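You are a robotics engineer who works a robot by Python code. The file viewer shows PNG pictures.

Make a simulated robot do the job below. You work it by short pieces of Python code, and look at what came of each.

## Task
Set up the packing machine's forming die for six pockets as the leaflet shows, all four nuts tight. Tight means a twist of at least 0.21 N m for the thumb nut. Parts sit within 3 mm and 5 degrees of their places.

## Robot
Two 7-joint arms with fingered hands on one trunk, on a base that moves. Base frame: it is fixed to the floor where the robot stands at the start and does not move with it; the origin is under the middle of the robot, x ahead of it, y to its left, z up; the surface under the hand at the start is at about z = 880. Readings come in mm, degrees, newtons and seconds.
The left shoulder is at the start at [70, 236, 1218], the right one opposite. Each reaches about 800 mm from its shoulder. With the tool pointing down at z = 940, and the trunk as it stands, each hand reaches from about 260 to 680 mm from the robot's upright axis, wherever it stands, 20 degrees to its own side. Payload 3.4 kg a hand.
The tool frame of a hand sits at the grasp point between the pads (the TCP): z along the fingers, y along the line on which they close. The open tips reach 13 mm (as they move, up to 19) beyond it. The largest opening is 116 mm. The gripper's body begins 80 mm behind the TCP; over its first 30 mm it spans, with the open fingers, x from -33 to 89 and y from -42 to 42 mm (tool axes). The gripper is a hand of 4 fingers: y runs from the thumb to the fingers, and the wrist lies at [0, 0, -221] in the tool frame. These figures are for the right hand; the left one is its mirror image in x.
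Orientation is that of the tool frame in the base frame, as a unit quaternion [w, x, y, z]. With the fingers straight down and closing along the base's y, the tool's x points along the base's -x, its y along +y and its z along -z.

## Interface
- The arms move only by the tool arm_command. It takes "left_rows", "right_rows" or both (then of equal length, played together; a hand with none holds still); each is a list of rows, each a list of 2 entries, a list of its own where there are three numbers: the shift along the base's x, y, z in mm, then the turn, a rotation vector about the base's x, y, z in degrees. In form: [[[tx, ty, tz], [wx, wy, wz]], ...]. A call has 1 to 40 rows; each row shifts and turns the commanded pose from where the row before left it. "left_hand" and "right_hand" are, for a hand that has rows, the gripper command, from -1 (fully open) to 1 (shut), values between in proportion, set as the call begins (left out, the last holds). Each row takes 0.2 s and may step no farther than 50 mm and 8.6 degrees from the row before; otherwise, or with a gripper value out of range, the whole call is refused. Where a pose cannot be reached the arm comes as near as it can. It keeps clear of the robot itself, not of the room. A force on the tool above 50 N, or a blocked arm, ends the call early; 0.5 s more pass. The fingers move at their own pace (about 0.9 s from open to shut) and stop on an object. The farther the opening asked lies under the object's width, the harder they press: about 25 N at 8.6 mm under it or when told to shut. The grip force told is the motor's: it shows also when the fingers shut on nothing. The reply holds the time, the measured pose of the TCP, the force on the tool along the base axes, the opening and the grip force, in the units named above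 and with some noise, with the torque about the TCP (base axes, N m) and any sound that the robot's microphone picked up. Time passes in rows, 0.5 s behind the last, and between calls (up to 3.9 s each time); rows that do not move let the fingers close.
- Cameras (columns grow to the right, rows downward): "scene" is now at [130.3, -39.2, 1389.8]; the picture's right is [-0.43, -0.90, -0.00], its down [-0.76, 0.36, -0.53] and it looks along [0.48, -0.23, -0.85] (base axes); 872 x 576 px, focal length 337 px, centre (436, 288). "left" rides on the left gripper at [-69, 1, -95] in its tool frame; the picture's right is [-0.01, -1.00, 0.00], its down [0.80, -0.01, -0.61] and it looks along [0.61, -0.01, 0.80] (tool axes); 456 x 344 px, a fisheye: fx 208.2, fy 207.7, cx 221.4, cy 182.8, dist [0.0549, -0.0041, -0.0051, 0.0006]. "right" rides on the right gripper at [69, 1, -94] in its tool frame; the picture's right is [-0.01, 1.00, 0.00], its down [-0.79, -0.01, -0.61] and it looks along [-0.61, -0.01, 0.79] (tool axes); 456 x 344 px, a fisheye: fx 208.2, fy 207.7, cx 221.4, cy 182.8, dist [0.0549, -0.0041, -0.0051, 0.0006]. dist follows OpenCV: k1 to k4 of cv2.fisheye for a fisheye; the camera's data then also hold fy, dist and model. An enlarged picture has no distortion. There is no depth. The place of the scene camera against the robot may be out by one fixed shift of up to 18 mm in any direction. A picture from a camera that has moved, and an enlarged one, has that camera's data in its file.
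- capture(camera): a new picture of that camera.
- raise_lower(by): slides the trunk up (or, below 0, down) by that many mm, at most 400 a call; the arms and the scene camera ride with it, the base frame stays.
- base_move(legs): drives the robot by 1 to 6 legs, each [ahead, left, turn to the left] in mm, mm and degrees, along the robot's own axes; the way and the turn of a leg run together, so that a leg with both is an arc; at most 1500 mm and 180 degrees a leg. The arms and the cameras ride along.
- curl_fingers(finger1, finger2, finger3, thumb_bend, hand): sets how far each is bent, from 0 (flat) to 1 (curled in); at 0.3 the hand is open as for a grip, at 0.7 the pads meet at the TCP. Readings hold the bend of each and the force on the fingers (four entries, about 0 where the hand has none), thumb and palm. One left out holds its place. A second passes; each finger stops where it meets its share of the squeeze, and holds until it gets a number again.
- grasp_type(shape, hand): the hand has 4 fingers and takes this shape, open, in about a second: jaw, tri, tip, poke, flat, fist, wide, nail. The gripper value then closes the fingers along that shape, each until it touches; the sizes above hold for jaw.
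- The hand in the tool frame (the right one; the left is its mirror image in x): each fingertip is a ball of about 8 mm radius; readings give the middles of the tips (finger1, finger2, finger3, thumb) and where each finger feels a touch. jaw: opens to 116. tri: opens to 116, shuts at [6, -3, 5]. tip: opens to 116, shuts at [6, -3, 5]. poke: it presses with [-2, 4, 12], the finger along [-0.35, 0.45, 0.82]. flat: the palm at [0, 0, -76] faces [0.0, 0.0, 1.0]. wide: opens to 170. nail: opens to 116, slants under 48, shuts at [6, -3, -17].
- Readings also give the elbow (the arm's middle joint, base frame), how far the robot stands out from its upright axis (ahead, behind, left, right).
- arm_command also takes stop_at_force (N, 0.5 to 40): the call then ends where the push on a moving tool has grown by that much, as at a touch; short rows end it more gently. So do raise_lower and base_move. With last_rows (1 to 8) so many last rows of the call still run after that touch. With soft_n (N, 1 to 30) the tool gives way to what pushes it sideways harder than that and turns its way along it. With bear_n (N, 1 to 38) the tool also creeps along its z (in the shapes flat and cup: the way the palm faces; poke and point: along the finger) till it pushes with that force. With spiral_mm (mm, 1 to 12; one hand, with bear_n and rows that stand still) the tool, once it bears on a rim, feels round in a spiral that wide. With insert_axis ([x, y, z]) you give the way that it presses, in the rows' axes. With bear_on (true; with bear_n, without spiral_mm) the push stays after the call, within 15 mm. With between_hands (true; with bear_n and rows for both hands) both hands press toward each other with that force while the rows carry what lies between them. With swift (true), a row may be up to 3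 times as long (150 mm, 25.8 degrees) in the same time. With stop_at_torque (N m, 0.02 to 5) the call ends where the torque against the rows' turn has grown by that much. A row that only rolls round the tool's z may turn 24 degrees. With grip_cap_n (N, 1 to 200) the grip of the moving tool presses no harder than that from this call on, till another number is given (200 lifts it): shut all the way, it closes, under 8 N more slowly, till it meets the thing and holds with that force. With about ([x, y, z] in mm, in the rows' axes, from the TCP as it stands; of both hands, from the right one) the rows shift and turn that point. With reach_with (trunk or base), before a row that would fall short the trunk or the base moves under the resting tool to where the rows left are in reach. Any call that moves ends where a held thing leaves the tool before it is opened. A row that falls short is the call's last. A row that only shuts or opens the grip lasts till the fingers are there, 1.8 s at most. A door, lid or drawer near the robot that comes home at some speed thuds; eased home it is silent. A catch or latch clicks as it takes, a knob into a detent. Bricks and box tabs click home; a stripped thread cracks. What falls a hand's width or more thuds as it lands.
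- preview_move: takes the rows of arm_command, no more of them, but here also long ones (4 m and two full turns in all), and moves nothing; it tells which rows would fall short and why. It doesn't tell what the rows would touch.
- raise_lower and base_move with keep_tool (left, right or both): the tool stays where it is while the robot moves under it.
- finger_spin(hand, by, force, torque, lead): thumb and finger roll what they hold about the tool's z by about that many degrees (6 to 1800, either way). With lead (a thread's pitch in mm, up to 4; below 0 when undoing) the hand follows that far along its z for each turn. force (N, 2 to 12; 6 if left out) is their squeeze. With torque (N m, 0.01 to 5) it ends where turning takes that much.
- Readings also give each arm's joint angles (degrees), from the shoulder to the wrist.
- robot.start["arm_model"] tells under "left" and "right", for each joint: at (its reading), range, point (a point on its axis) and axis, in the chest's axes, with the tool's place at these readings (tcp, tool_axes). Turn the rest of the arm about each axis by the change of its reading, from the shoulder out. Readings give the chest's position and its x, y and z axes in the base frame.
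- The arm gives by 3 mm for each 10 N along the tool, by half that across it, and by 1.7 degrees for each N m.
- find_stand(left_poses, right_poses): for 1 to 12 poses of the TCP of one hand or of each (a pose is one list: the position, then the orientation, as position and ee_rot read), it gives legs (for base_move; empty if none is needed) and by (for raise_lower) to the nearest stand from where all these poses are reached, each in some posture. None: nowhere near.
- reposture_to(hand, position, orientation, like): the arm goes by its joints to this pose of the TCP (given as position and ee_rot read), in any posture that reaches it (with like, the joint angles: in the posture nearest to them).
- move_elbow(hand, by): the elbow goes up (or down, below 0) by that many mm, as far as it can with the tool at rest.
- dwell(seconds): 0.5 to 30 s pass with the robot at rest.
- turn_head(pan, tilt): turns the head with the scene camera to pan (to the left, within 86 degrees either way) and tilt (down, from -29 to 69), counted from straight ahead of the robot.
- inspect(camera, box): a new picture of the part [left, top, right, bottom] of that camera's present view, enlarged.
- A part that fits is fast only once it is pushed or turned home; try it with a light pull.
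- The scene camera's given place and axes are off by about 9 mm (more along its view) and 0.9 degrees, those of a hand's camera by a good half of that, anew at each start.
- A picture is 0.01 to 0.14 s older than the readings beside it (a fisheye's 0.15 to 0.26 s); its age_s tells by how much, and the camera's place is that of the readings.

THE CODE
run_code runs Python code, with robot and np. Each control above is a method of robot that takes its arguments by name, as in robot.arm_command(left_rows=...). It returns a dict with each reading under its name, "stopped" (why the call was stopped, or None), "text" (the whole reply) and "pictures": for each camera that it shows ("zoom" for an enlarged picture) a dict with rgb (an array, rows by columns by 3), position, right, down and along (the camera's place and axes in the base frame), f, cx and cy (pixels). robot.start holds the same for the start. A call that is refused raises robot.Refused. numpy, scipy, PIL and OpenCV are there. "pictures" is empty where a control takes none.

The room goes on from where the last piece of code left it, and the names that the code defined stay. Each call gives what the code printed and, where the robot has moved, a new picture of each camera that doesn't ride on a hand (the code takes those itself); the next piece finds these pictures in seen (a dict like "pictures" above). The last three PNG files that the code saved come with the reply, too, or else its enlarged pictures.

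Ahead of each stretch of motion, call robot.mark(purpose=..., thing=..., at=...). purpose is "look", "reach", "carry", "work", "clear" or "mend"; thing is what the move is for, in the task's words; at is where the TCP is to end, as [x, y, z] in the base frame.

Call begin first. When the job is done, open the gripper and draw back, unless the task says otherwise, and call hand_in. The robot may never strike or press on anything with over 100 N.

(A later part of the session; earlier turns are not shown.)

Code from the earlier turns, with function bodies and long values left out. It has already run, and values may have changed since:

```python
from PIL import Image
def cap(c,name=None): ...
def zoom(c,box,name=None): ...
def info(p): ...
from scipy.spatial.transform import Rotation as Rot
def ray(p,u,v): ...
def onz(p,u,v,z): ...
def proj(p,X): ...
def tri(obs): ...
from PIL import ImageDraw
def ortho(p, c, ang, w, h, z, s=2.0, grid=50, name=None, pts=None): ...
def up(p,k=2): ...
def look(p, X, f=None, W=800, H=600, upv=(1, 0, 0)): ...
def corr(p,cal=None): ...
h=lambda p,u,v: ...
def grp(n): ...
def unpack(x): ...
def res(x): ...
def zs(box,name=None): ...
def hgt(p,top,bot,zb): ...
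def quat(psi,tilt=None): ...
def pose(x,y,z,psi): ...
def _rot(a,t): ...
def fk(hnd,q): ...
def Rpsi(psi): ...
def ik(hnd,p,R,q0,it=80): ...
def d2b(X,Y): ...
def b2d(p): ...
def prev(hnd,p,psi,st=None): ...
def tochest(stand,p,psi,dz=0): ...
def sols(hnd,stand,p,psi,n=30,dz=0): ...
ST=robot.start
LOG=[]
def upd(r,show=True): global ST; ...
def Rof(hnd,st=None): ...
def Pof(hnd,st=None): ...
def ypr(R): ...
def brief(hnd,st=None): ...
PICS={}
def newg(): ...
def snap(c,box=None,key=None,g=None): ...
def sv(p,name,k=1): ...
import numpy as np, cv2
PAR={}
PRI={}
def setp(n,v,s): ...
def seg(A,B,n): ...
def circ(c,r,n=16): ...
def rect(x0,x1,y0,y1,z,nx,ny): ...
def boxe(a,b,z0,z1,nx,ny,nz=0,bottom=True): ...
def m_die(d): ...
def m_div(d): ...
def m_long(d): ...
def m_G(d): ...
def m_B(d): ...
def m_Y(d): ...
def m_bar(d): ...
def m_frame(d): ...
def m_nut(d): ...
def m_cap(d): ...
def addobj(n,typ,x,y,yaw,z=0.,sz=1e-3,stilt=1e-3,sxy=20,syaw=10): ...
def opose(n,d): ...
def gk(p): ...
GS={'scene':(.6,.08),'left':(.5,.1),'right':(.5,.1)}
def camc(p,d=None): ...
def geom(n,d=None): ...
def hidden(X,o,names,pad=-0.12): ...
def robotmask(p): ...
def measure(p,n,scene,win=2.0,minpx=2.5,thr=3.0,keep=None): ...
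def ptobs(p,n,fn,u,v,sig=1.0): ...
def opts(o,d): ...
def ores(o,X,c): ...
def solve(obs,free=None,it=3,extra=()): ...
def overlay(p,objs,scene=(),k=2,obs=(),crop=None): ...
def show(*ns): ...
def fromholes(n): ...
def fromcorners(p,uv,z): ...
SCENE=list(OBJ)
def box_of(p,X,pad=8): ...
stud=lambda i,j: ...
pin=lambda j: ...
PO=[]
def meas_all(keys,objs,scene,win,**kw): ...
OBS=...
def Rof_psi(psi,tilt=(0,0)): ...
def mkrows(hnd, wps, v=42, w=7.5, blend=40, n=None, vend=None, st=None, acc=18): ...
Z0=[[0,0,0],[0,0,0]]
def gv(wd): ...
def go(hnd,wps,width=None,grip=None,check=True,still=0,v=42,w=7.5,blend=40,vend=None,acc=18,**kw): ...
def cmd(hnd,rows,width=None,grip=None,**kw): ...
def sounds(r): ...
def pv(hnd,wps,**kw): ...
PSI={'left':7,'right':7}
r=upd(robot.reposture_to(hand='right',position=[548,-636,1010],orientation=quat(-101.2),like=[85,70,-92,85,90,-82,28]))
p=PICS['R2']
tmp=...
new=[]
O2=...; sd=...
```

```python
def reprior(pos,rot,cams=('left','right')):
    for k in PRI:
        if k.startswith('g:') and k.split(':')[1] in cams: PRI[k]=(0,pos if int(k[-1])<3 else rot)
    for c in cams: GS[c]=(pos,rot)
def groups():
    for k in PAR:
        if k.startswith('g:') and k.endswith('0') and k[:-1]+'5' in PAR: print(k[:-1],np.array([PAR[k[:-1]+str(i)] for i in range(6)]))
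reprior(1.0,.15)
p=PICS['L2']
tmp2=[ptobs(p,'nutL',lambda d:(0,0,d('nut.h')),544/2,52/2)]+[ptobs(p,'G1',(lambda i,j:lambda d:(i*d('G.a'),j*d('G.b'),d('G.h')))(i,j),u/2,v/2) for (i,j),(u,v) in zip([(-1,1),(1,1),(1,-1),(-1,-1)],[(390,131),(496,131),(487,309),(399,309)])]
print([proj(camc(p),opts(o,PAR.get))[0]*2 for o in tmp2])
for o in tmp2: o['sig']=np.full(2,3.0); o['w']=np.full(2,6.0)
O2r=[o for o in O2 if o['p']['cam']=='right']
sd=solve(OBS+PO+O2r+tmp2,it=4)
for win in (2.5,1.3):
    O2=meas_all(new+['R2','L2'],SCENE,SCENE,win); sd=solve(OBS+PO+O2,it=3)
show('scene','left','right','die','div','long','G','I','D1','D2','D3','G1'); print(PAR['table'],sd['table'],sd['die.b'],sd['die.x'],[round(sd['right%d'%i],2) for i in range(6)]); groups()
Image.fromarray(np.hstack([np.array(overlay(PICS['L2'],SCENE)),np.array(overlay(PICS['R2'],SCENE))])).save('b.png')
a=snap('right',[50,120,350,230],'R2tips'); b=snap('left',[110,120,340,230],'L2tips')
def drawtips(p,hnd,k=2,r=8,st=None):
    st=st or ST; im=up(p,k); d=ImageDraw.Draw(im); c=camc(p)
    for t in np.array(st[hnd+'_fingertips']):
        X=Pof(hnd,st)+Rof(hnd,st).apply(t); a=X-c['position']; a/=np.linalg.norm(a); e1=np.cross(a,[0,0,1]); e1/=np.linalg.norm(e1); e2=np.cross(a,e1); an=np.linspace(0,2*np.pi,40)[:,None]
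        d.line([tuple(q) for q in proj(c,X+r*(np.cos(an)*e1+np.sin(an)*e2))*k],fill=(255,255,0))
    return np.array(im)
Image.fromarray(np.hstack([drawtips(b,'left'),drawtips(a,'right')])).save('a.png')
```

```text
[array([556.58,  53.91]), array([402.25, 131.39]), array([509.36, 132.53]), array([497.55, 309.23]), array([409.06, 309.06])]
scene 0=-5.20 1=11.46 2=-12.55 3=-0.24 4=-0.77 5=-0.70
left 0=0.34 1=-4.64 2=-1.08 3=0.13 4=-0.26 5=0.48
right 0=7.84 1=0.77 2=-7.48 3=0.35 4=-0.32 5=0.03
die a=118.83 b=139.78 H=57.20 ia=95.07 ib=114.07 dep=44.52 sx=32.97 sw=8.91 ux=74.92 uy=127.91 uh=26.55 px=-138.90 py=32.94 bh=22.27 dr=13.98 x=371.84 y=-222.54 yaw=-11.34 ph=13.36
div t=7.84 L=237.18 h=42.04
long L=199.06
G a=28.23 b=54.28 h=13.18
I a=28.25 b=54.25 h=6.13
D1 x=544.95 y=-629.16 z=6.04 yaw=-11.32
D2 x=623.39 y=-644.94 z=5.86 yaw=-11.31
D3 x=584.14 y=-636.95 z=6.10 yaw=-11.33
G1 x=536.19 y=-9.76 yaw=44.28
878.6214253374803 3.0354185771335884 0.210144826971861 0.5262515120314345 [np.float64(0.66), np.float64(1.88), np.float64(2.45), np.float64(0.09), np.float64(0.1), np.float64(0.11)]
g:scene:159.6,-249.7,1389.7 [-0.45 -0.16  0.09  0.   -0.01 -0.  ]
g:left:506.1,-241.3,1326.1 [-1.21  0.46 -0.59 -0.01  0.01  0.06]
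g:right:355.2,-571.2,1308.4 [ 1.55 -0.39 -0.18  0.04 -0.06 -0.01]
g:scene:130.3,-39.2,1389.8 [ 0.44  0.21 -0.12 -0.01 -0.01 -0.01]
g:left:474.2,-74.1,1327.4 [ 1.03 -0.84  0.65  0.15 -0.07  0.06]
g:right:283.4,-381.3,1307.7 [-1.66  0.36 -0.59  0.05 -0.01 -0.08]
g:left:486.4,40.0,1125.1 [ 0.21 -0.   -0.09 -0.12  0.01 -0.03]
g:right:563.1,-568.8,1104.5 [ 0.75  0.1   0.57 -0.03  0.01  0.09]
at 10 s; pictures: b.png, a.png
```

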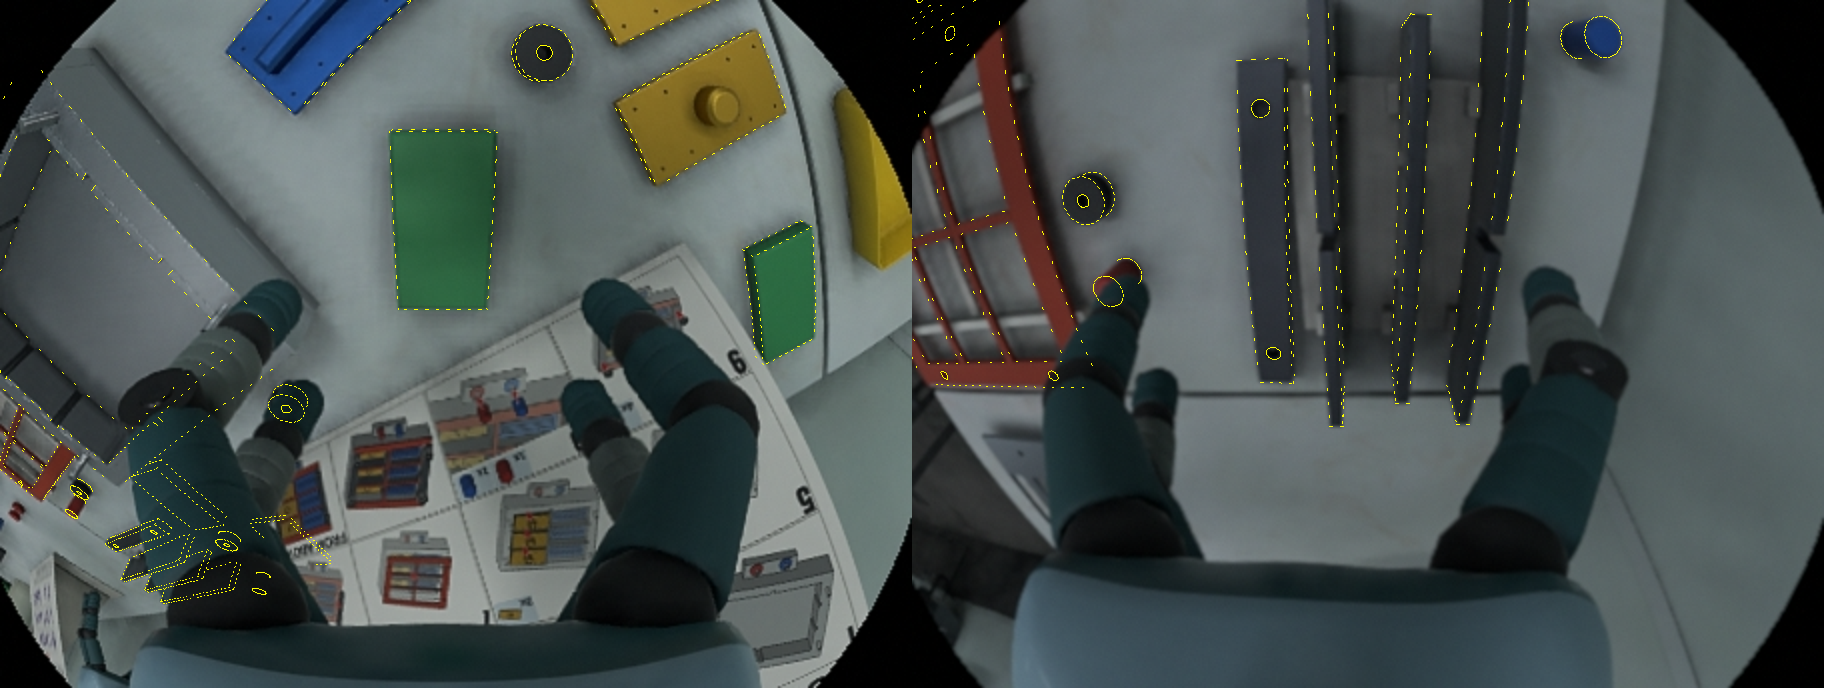

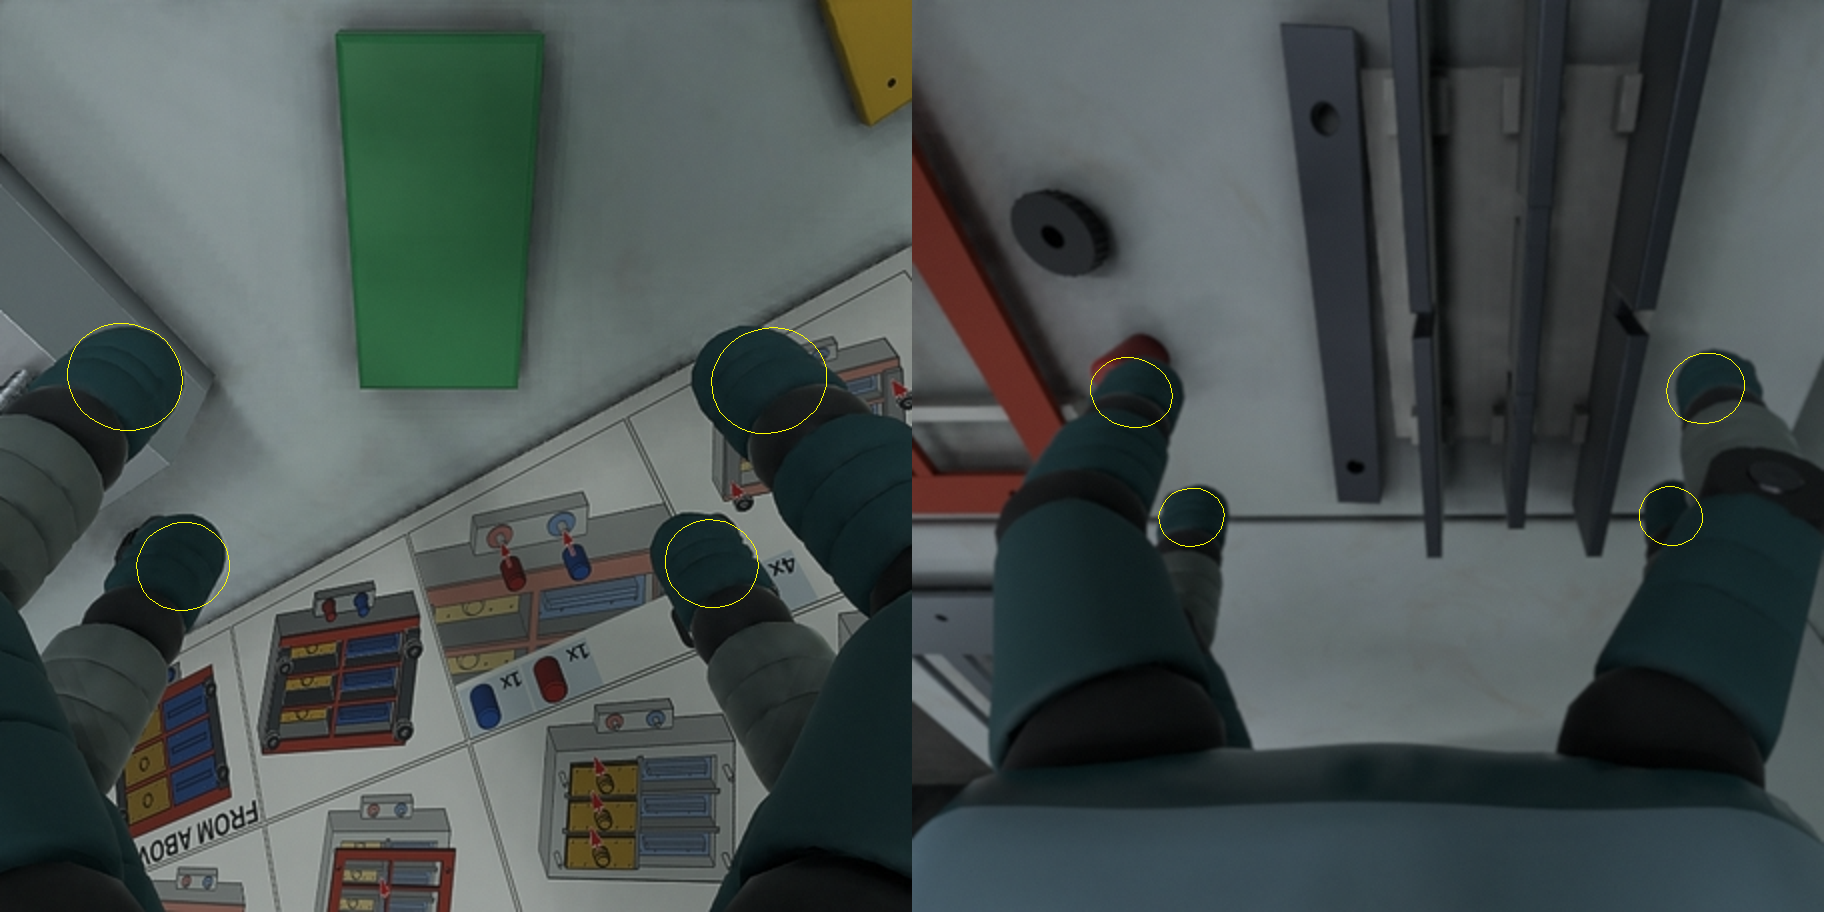

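```python
for k,v in {'die.b':140,'die.a':119,'die.ia':95,'die.ib':114,'die.sx':33,'die.ux':75,'die.uy':128,'die.px':-139,'die.py':33}.items(): setp(k,v,.1)
SRC3=r'''
MNT={'left':[],'right':[]}
def camM(p):
    M=np.stack([p['right'],p['down'],p['along']],1); U,_,Vt=np.linalg.svd(M); return U@Vt
def addmount(p,st=None):
    h=p['cam']; R=Rof(h,st); MNT[h].append((R.inv().apply(p['position']-Pof(h,st)),R.inv()*Rot.from_matrix(camM(p))))
def mount(h): return np.mean([m[0] for m in MNT[h]],0), Rot.concatenate([m[1] for m in MNT[h]]).mean()
def handpose(p):
    h=p['cam']; camc(p); g=gk(p); t,Rm=mount(h)
    # the mount's own error is taken out again, the picture's own offset stays
    c=camc(p); dc=np.array([PAR[h+str(i)] for i in range(6)]); M=camM(c)@Rot.from_rotvec(np.radians(dc[3:])).as_matrix().T; o=c['position']-M@dc[:3]
    R=Rot.from_matrix(M)*Rm.inv(); return o-R.apply(t),R
def hp(p):
    X,R=handpose(p); return np.r_[X,ypr(R)[0],ypr(R)[1]]
def shoot(h,key,boxes=(),scene=None):
    p=snap(h,None,key); addmount(p); ks=[key]
    for i,b in enumerate(boxes): snap(h,b,key+'_%d'%i); ks.append(key+'_%d'%i)
    return ks
def sbox(key,X,pad=6):
    s=snap('scene'); p=snap('scene',box_of(s,np.array(X,float),pad),key); return key
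def locfit(keys,objs,freeobjs=(),scene=None,wins=(3,1.8,1.0),extra=(),keep=None):
    gs={gk(PICS[k]) for k in keys}
    fr=lambda k:(k[:-1] in gs) or k.split('.')[0] in freeobjs and k.split('.')[1] in('x','y','z','yaw','rx','ry')
    for win in wins:
        O=meas_all(keys,objs,SCENE if scene is None else scene,win,keep=keep); sd=solve(O,fr,it=2,extra=extra)
    return O,sd
def opos(n): return np.array([PAR[n+'.x'],PAR[n+'.y'],PAR[n+'.z']+PAR['table']])
def dpt(X,Y,Z=0):
    R,t=opose('die',PAR.get); return R@np.array([X,Y,Z],float)+t
def dloc(P):
    R,t=opose('die',PAR.get); return R.T@(np.array(P)-t)
def rel(hnd,d,dpsi=0,tilt=(0,0),n=1):
    return [[(np.array(d,float)/n).tolist(),[tilt[0]/n,tilt[1]/n,dpsi/n]]]*n
def side(*ims): 
    H=max(i.size[1] for i in ims); o=Image.new('RGB',(sum(i.size[0] for i in ims),H)); x=0
    for i in ims: o.paste(i,(x,0)); x+=i.size[0]
    return o
'''
exec(SRC3); open('loclib.py','w').write(SRC3)
for k,st in (('L0',robot.start),('R0',robot.start),('L1',LOG[0]),('R1',LOG[0]),('L2',ST),('R2',ST)): addmount(PICS[k],st)
OBS=OBS+O2; sd=solve(OBS+PO,it=3); show('left','right','die','D1'); print(PAR['table'])
for h in MNT: print([m[0] for m in MNT[h]],mount(h)[0],[np.degrees((m[1]*mount(h)[1].inv()).as_rotvec()) for m in MNT[h]])
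print(hp(PICS['R2']),Pof('right'),ypr(Rof('right')))
top=opos('D1')[2]+PAR['div.h']; h0=hp(PICS['R2'])
tgt=np.r_[opos('D1')[:2],top-8+5]; print(tgt)
robot.mark(purpose='reach',thing='first cross divider',at=tgt.tolist())
d=tgt-h0[:3]; p0=Pof('right')
go('right',[(*(p0+[d[0],d[1],-35]),PAR['D1.yaw']-90),(*(p0+d),PAR['D1.yaw']-90)],width=20,v=13,acc=8,vend=6)
print(ST['right_fingertips'])
ks=shoot('right','R3',[[130,60,310,240]]); sv(PICS['R3_0'],'a.png',2)
sbox('S3',[opos('D1')+[0,60,0],opos('D1')+[0,-60,90]]); sv(PICS['S3'],'b.png')
```

```text
left 0=0.34 1=-4.67 2=-1.16 3=0.13 4=-0.26 5=0.49
right 0=7.81 1=0.79 2=-7.52 3=0.35 4=-0.32 5=0.03
die a=118.92 b=139.90 H=57.24 ia=95.12 ib=114.13 dep=44.53 sx=32.99 sw=8.91 ux=74.97 uy=128.00 uh=26.55 px=-139.00 py=32.98 bh=22.29 dr=13.99 x=371.80 y=-222.50 yaw=-11.34 ph=13.37
D1 x=545.01 y=-629.38 z=6.05 yaw=-11.32
878.4245121262508
[array([-68.91,   0.43, -95.54]), array([-70.28,   0.94, -92.73]), array([-68.5 ,   1.78, -94.39])] [-69.23   1.05 -94.22] [array([ 0.11,  0.02, -0.12]), array([-0.01, -0.02,  0.02]), array([-0.09, -0.  ,  0.1 ])]
[array([ 67.78,   2.06, -93.56]), array([ 67.66,  -1.5 , -94.99]), array([ 69.98,   0.98, -95.71])] [ 68.47   0.51 -94.75] [array([-0.  , -0.06,  0.18]), array([ 0.02,  0.03, -0.04]), array([-0.02,  0.03, -0.14])]
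[ 550.23 -636.1  1008.87 -101.21    0.31   -0.11] [ 548.5 -636.7 1008.4] (np.float64(-101.28408615719073), array([ 0.32, -0.03]))
[ 545.01 -629.38  923.54]
right t=13.3 stop=None p=[ 542.3 -628.4  924.3] psi=-101.3 tilt=[-0.15  0.18] F=[0.7, 0.1, 0.8] T=[-0.01, 0.02, -0.03] w=19.5 g=0.0
   q=[70.2, 75.6, -78.6, 87.0, 85.4, -82.0, 29.7] elbow=[246.7, -697.1, 1194.7] ff=[0.1, 0.0, 0.0, 0.1, 0.1, 0.0]
   >> right joints allow a turn about the tool's z of: [140.0, -200.0]
[[19.7, 18.3, 5.3], [-19.1, 18.3, 4.7], [-18.8, -18.5, 5.5], [19.5, -17.7, 4.6]]
at 13 s; pictures: scene, a.png, b.png
```

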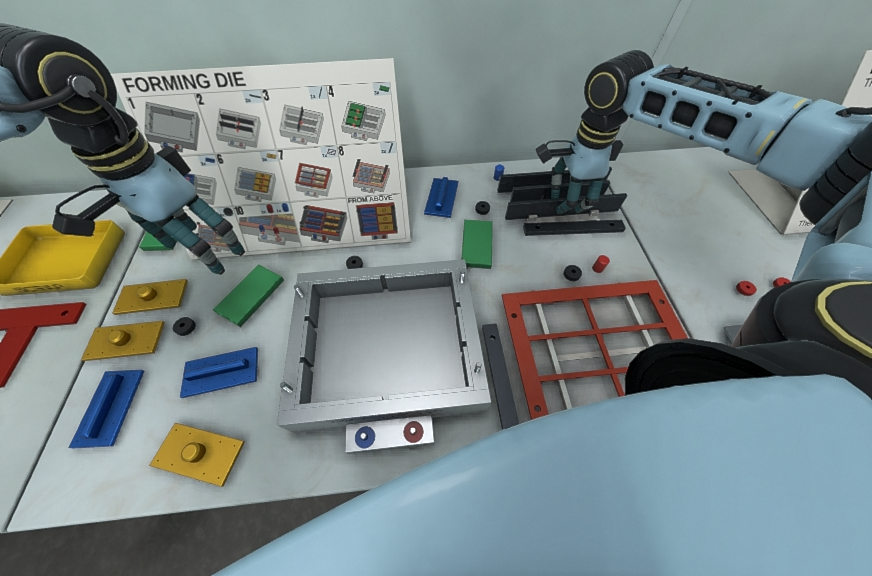

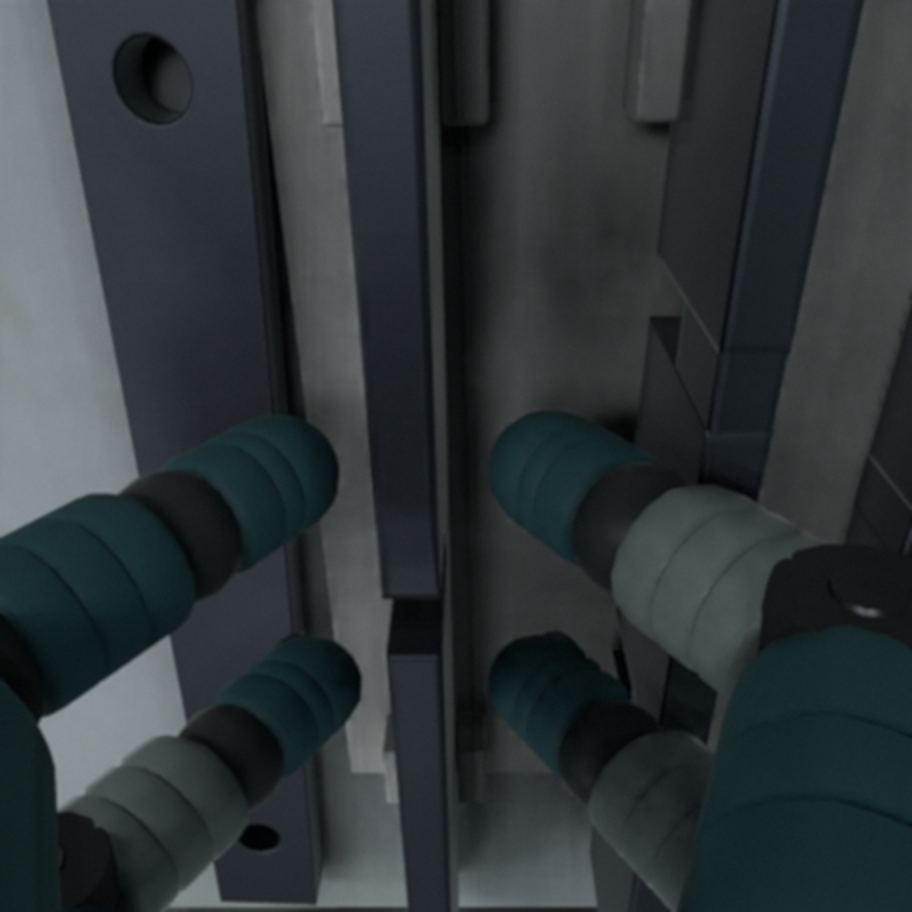

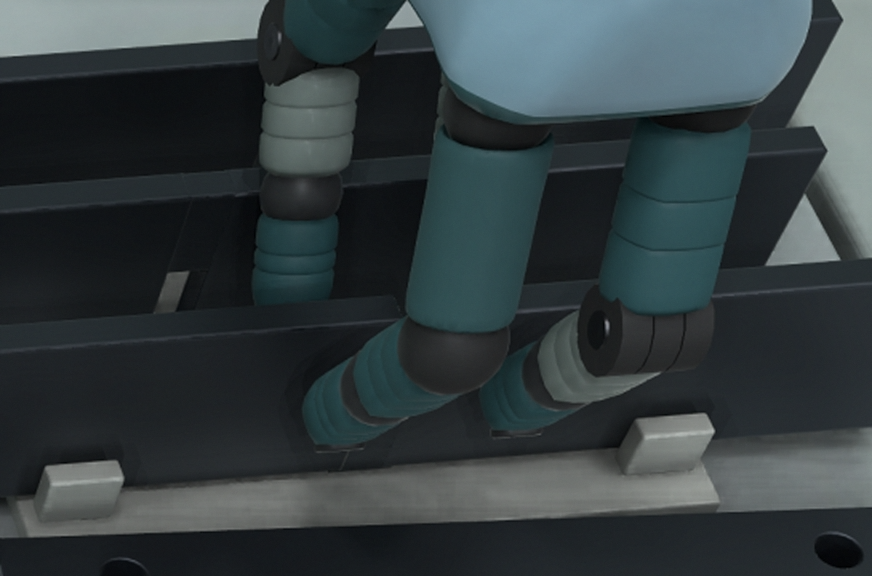

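```python
O,sd=locfit(ks,['D1','D2','D3','barB','nutR','capR','F']); h=hp(PICS['R3']); print(h,Pof('right'),dloc(h[:3])-dloc(opos('D1')))
overlay(PICS['R3'],SCENE).save('a.png')
e=dloc(opos('D1'))-dloc(h[:3]); dd=dpt(e[0],0,0)-dpt(0,0,0)
cmd('right',rel('right',dd)+[Z0]*2,grip=1)
print(ST['right_fingertips'])
ks=shoot('right','R4',[[130,60,310,240]]); sv(PICS['R4_0'],'b.png',2)
```

```text
[ 544.81 -628.7   924.28 -101.19   -0.17    0.12] [ 542.3 -628.4  924.3] [-0.33  0.62 39.81]
right t=14.9 stop=None p=[ 543.8 -628.4  925.1] psi=-101.3 tilt=[-0.22  0.27] F=[-0.8, -0.3, -0.5] T=[0.01, -0.02, -0.02] w=4.1 g=24.7
   q=[70.2, 75.7, -78.7, 87.1, 85.4, -81.9, 29.8] elbow=[246.4, -694.5, 1192.2] ff=[23.8, 23.1, 22.8, 0.0, 24.0, 0.0]
   >> right joints allow a turn about the tool's z of: [140.0, -200.0]
[[18.7, 8.8, 3.7], [-19.7, 9.5, 3.7], [-18.7, -8.3, 3.5], [18.4, -7.8, 3.4]]
at 15 s; pictures: scene, a.png, b.png
```

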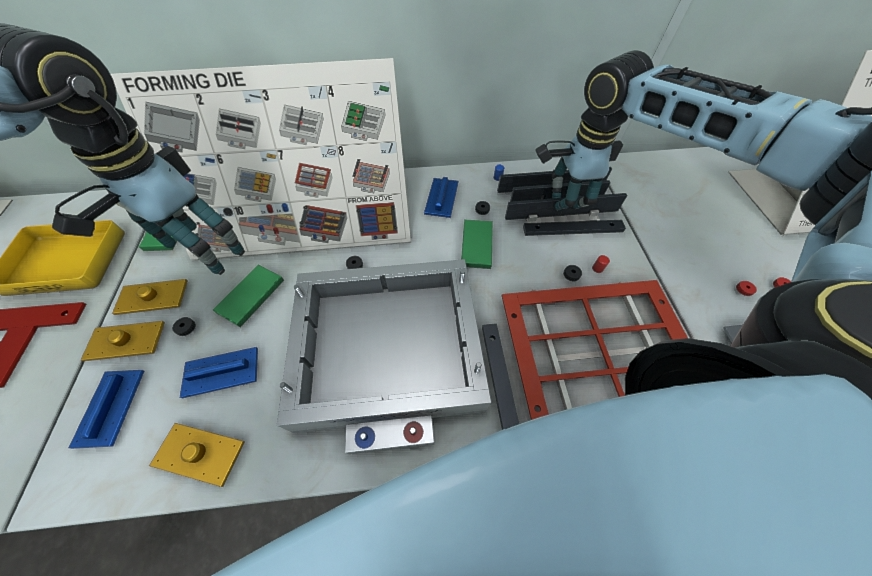

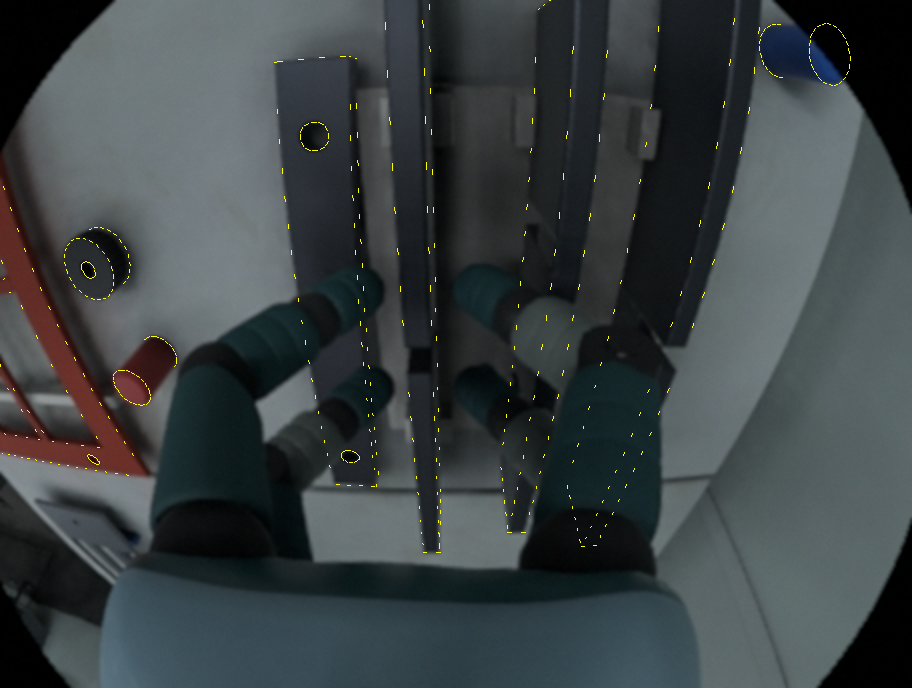

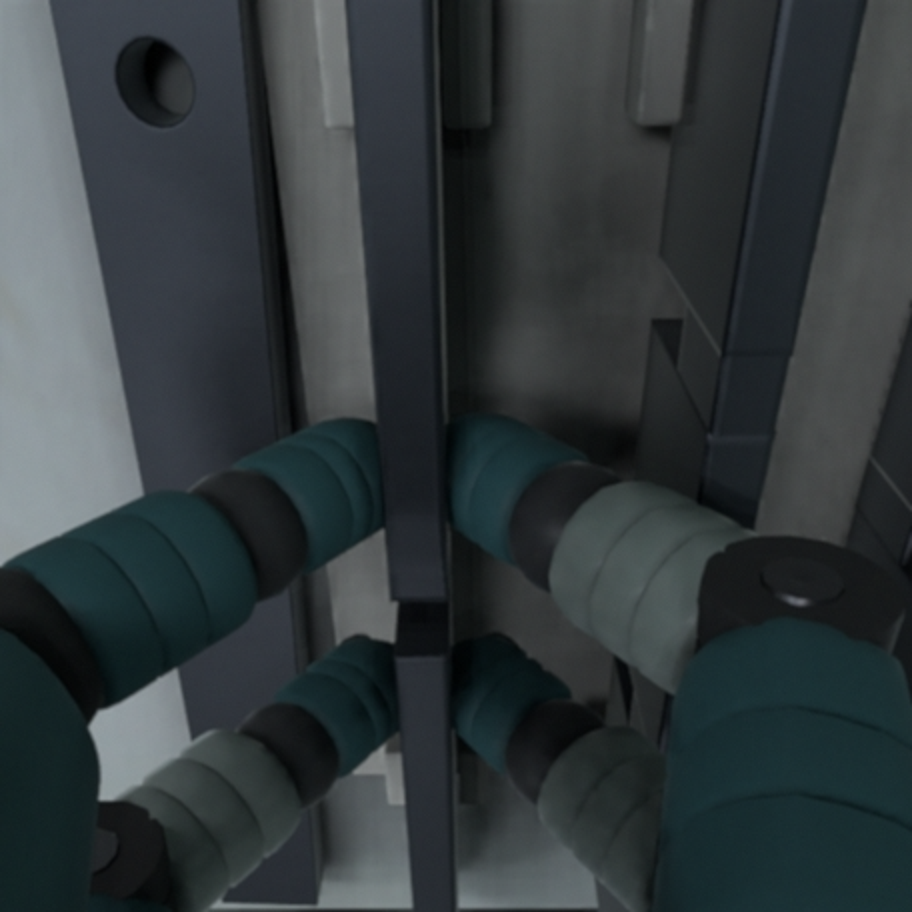

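```python
SCENE.remove('D1')
p0=Pof('right'); T=dpt(33,0,PAR['die.H']+7+39.8); psi=PAR['die.yaw']-90
robot.mark(purpose='carry',thing='first cross divider',at=dpt(33,0,52).tolist())
go('right',[(p0[0],p0[1],1018,psi),(T[0],T[1],1018,psi),(*T,psi)],blend=[45,22],vend=8)
ks=shoot('right','R5',[[130,60,310,240],[150,0,290,110],[160,190,280,290]])
sbox('S5',[dpt(33,135,57),dpt(33,-135,57),dpt(33,135,110),dpt(33,-135,110),dpt(0,0,57)])
sbox('S5l',[dpt(10,135,57),dpt(60,90,57),dpt(33,135,110),dpt(33,90,110)]); sbox('S5r',[dpt(10,-135,57),dpt(60,-90,57),dpt(33,-135,110),dpt(33,-90,110)])
print(T); overlay(PICS['R5'],SCENE).save('a.png'); side(overlay(PICS['S5l'],SCENE,k=1),overlay(PICS['S5r'],SCENE,k=1)).save('b.png')
```

```text
right t=19.1 stop=None p=[ 402.3 -229.5  981.2] psi=-101.3 tilt=[-0.25 -0.06] F=[0.4, 0.7, -2.8] T=[-0.02, -0.04, 0.02] w=4.2 g=24.8
   q=[79.6, 30.5, -82.2, 116.6, 82.9, -96.3, 103.6] elbow=[380.6, -533.3, 1176.3] ff=[23.3, 22.9, 22.7, 0.0, 23.4, 0.0]
   >> right joints allow a turn about the tool's z of: [70.0, -270.0]
[ 404.15 -228.99  982.47]
at 19 s; pictures: scene, a.png, b.png
```

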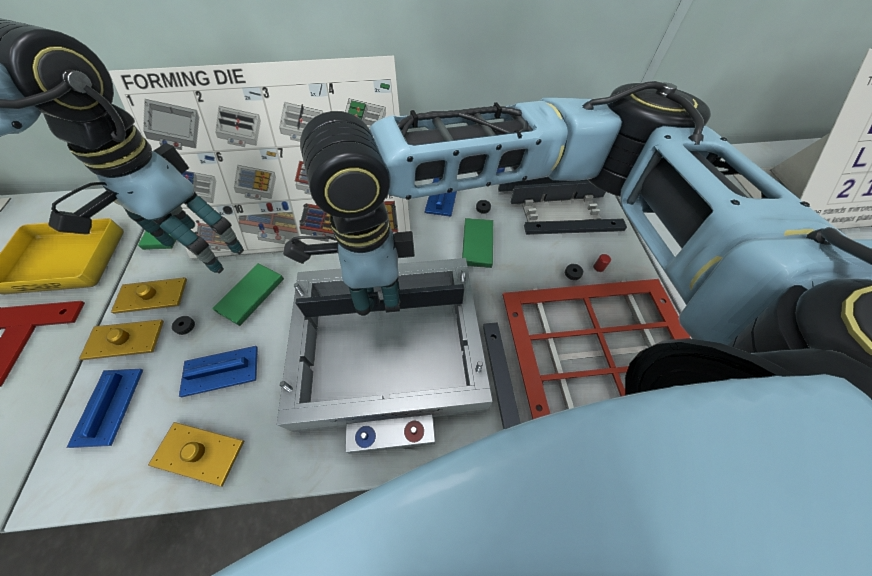

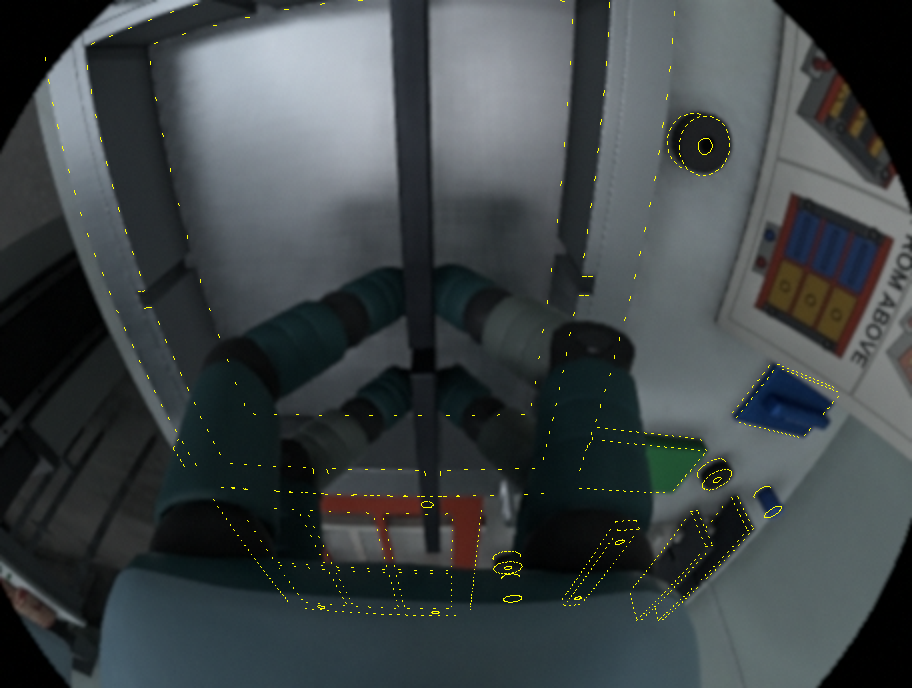

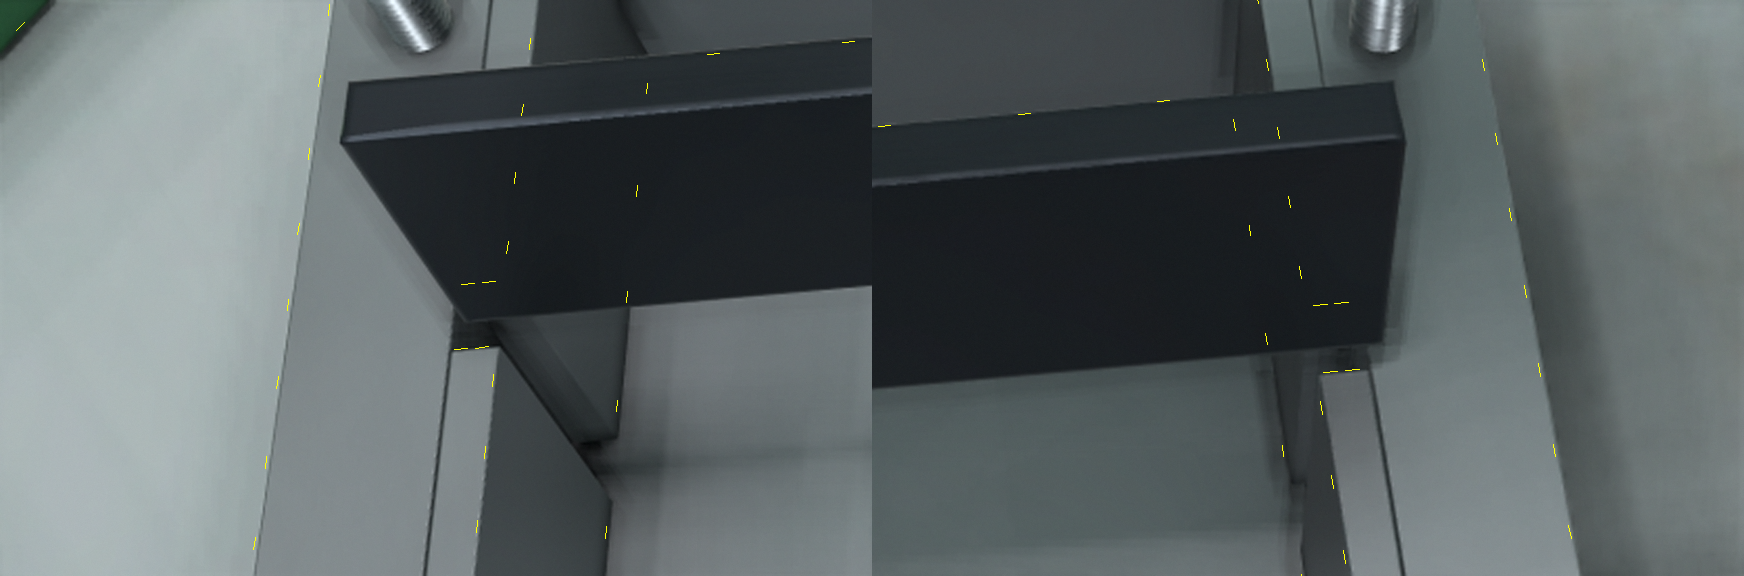

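```python
def intool(p,u,v,x):
    X,R=handpose(p); c=camc(p); o=R.inv().apply(c['position']-X); d=R.inv().apply(ray(c,u,v)); return o+d*(x-o[0])/d[0]
print('knuckle w20',intool(PICS['R3_0'],862/2,590/2,30),'dip',intool(PICS['R3_0'],615/2,520/2,19),'base',intool(PICS['R5'],588/2,560/2,19),intool(PICS['R5'],215/2,545/2,19))
print('knuckle shut',intool(PICS['R4_0'],803/2,580/2,30),'dip',intool(PICS['R4_0'],552/2,520/2,19))
print('knuckle open',intool(PICS['R2'],(1590-912)/2,368/2,30),intool(PICS['R2'],(1502-912)/2,560/2,19))
def held(n,typ,h,off,yaw,pic):
    X,R=handpose(PICS[pic]); c=X+np.array(off,float)
    addobj(n,typ,c[0],c[1],ypr(R)[0]+yaw,z=c[2]-PAR['table'],sz=2,stilt=2,sxy=3,syaw=1)
held('H','div','right',[0,0,-39.8],90,'R5')
O,sd=locfit(['S5','S5l','S5r'],['die','nutB','G1'],scene=SCENE+['H'])
O,sd=locfit(ks,['die','nutB'],scene=SCENE+['H'])
O,sd=locfit(ks+['S5','S5l','S5r'],['die','nutB','H'],['H'],scene=SCENE+['H'])
def rep(n,sd=None):
    print(n,'in die',dloc(opos(n)),'dyaw %.2f rx %.2f ry %.2f'%(PAR[n+'.yaw']-PAR['die.yaw'],PAR[n+'.rx'],PAR[n+'.ry']),'sd',[round(sd[n+'.'+k],2) for k in ('x','y','z','yaw','rx','ry') if n+'.'+k in sd] if sd else '')
rep('H',sd); print(hp(PICS['R5']),dloc(hp(PICS['R5'])[:3])); groups()
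overlay(PICS['R5'],['die','H','nutB'],obs=O).save('a.png'); side(overlay(PICS['S5l'],['die','H'],k=1),overlay(PICS['S5r'],['die','H'],k=1)).save('b.png'); side(overlay(PICS['R5_1'],['die','H']),overlay(PICS['R5_2'],['die','H'])).save('c.png')
```

```text
knuckle w20 [ 30.    41.78 -39.38] dip [19.   26.2  -7.99] base [ 19.    28.6  -75.95] [ 19.   -25.8  -74.96]
knuckle shut [ 30.    37.33 -37.79] dip [19.   18.69 -7.84]
knuckle open [ 30.    51.24 -46.54] [ 19.    28.89 -75.98]
H in die [32.67 -2.35 63.26] dyaw -0.21 rx 0.15 ry 1.63 sd [np.float64(0.08), np.float64(0.07), np.float64(0.13), np.float64(0.04), np.float64(0.07), np.float64(0.1)]
[ 402.96 -229.81  981.69 -101.35   -0.18    0.05] [ 31.99  -1.04 103.26]
g:scene:159.6,-249.7,1389.7 [-0.41 -0.19  0.11  0.   -0.01 -0.  ]
g:left:506.1,-241.3,1326.1 [-1.23  0.5  -0.62 -0.01  0.01  0.06]
g:right:355.2,-571.2,1308.4 [ 1.42 -0.42 -0.26  0.04 -0.06 -0.01]
g:scene:130.3,-39.2,1389.8 [ 0.39  0.23 -0.14 -0.01 -0.01 -0.01]
g:left:474.2,-74.1,1327.4 [ 0.89 -0.78  0.65  0.15 -0.06  0.06]
g:right:283.4,-381.3,1307.7 [-1.68  0.32 -0.68  0.05 -0.01 -0.08]
g:left:486.4,40.0,1125.1 [ 0.38 -0.1  -0.06 -0.12  0.01 -0.03]
g:right:563.1,-568.8,1104.5 [ 0.9   0.17  0.73 -0.03  0.01  0.09]
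g:scene:160.1,-247.0,1391.5 [0. 0. 0. 0. 0. 0.]
g:right:558.4,-561.2,1019.6 [ 0.89 -0.38  0.46 -0.1   0.06  0.03]
g:scene:160.5,-245.3,1387.8 [-0.23 -0.19  0.26 -0.01 -0.03  0.  ]
g:right:418.3,-161.8,1077.5 [-0.21  0.05  1.28 -0.01 -0.13  0.03]
g:right:559.4,-561.5,1018.8 [0. 0. 0. 0. 0. 0.]
at 19 s; pictures: a.png, b.png, c.png
```

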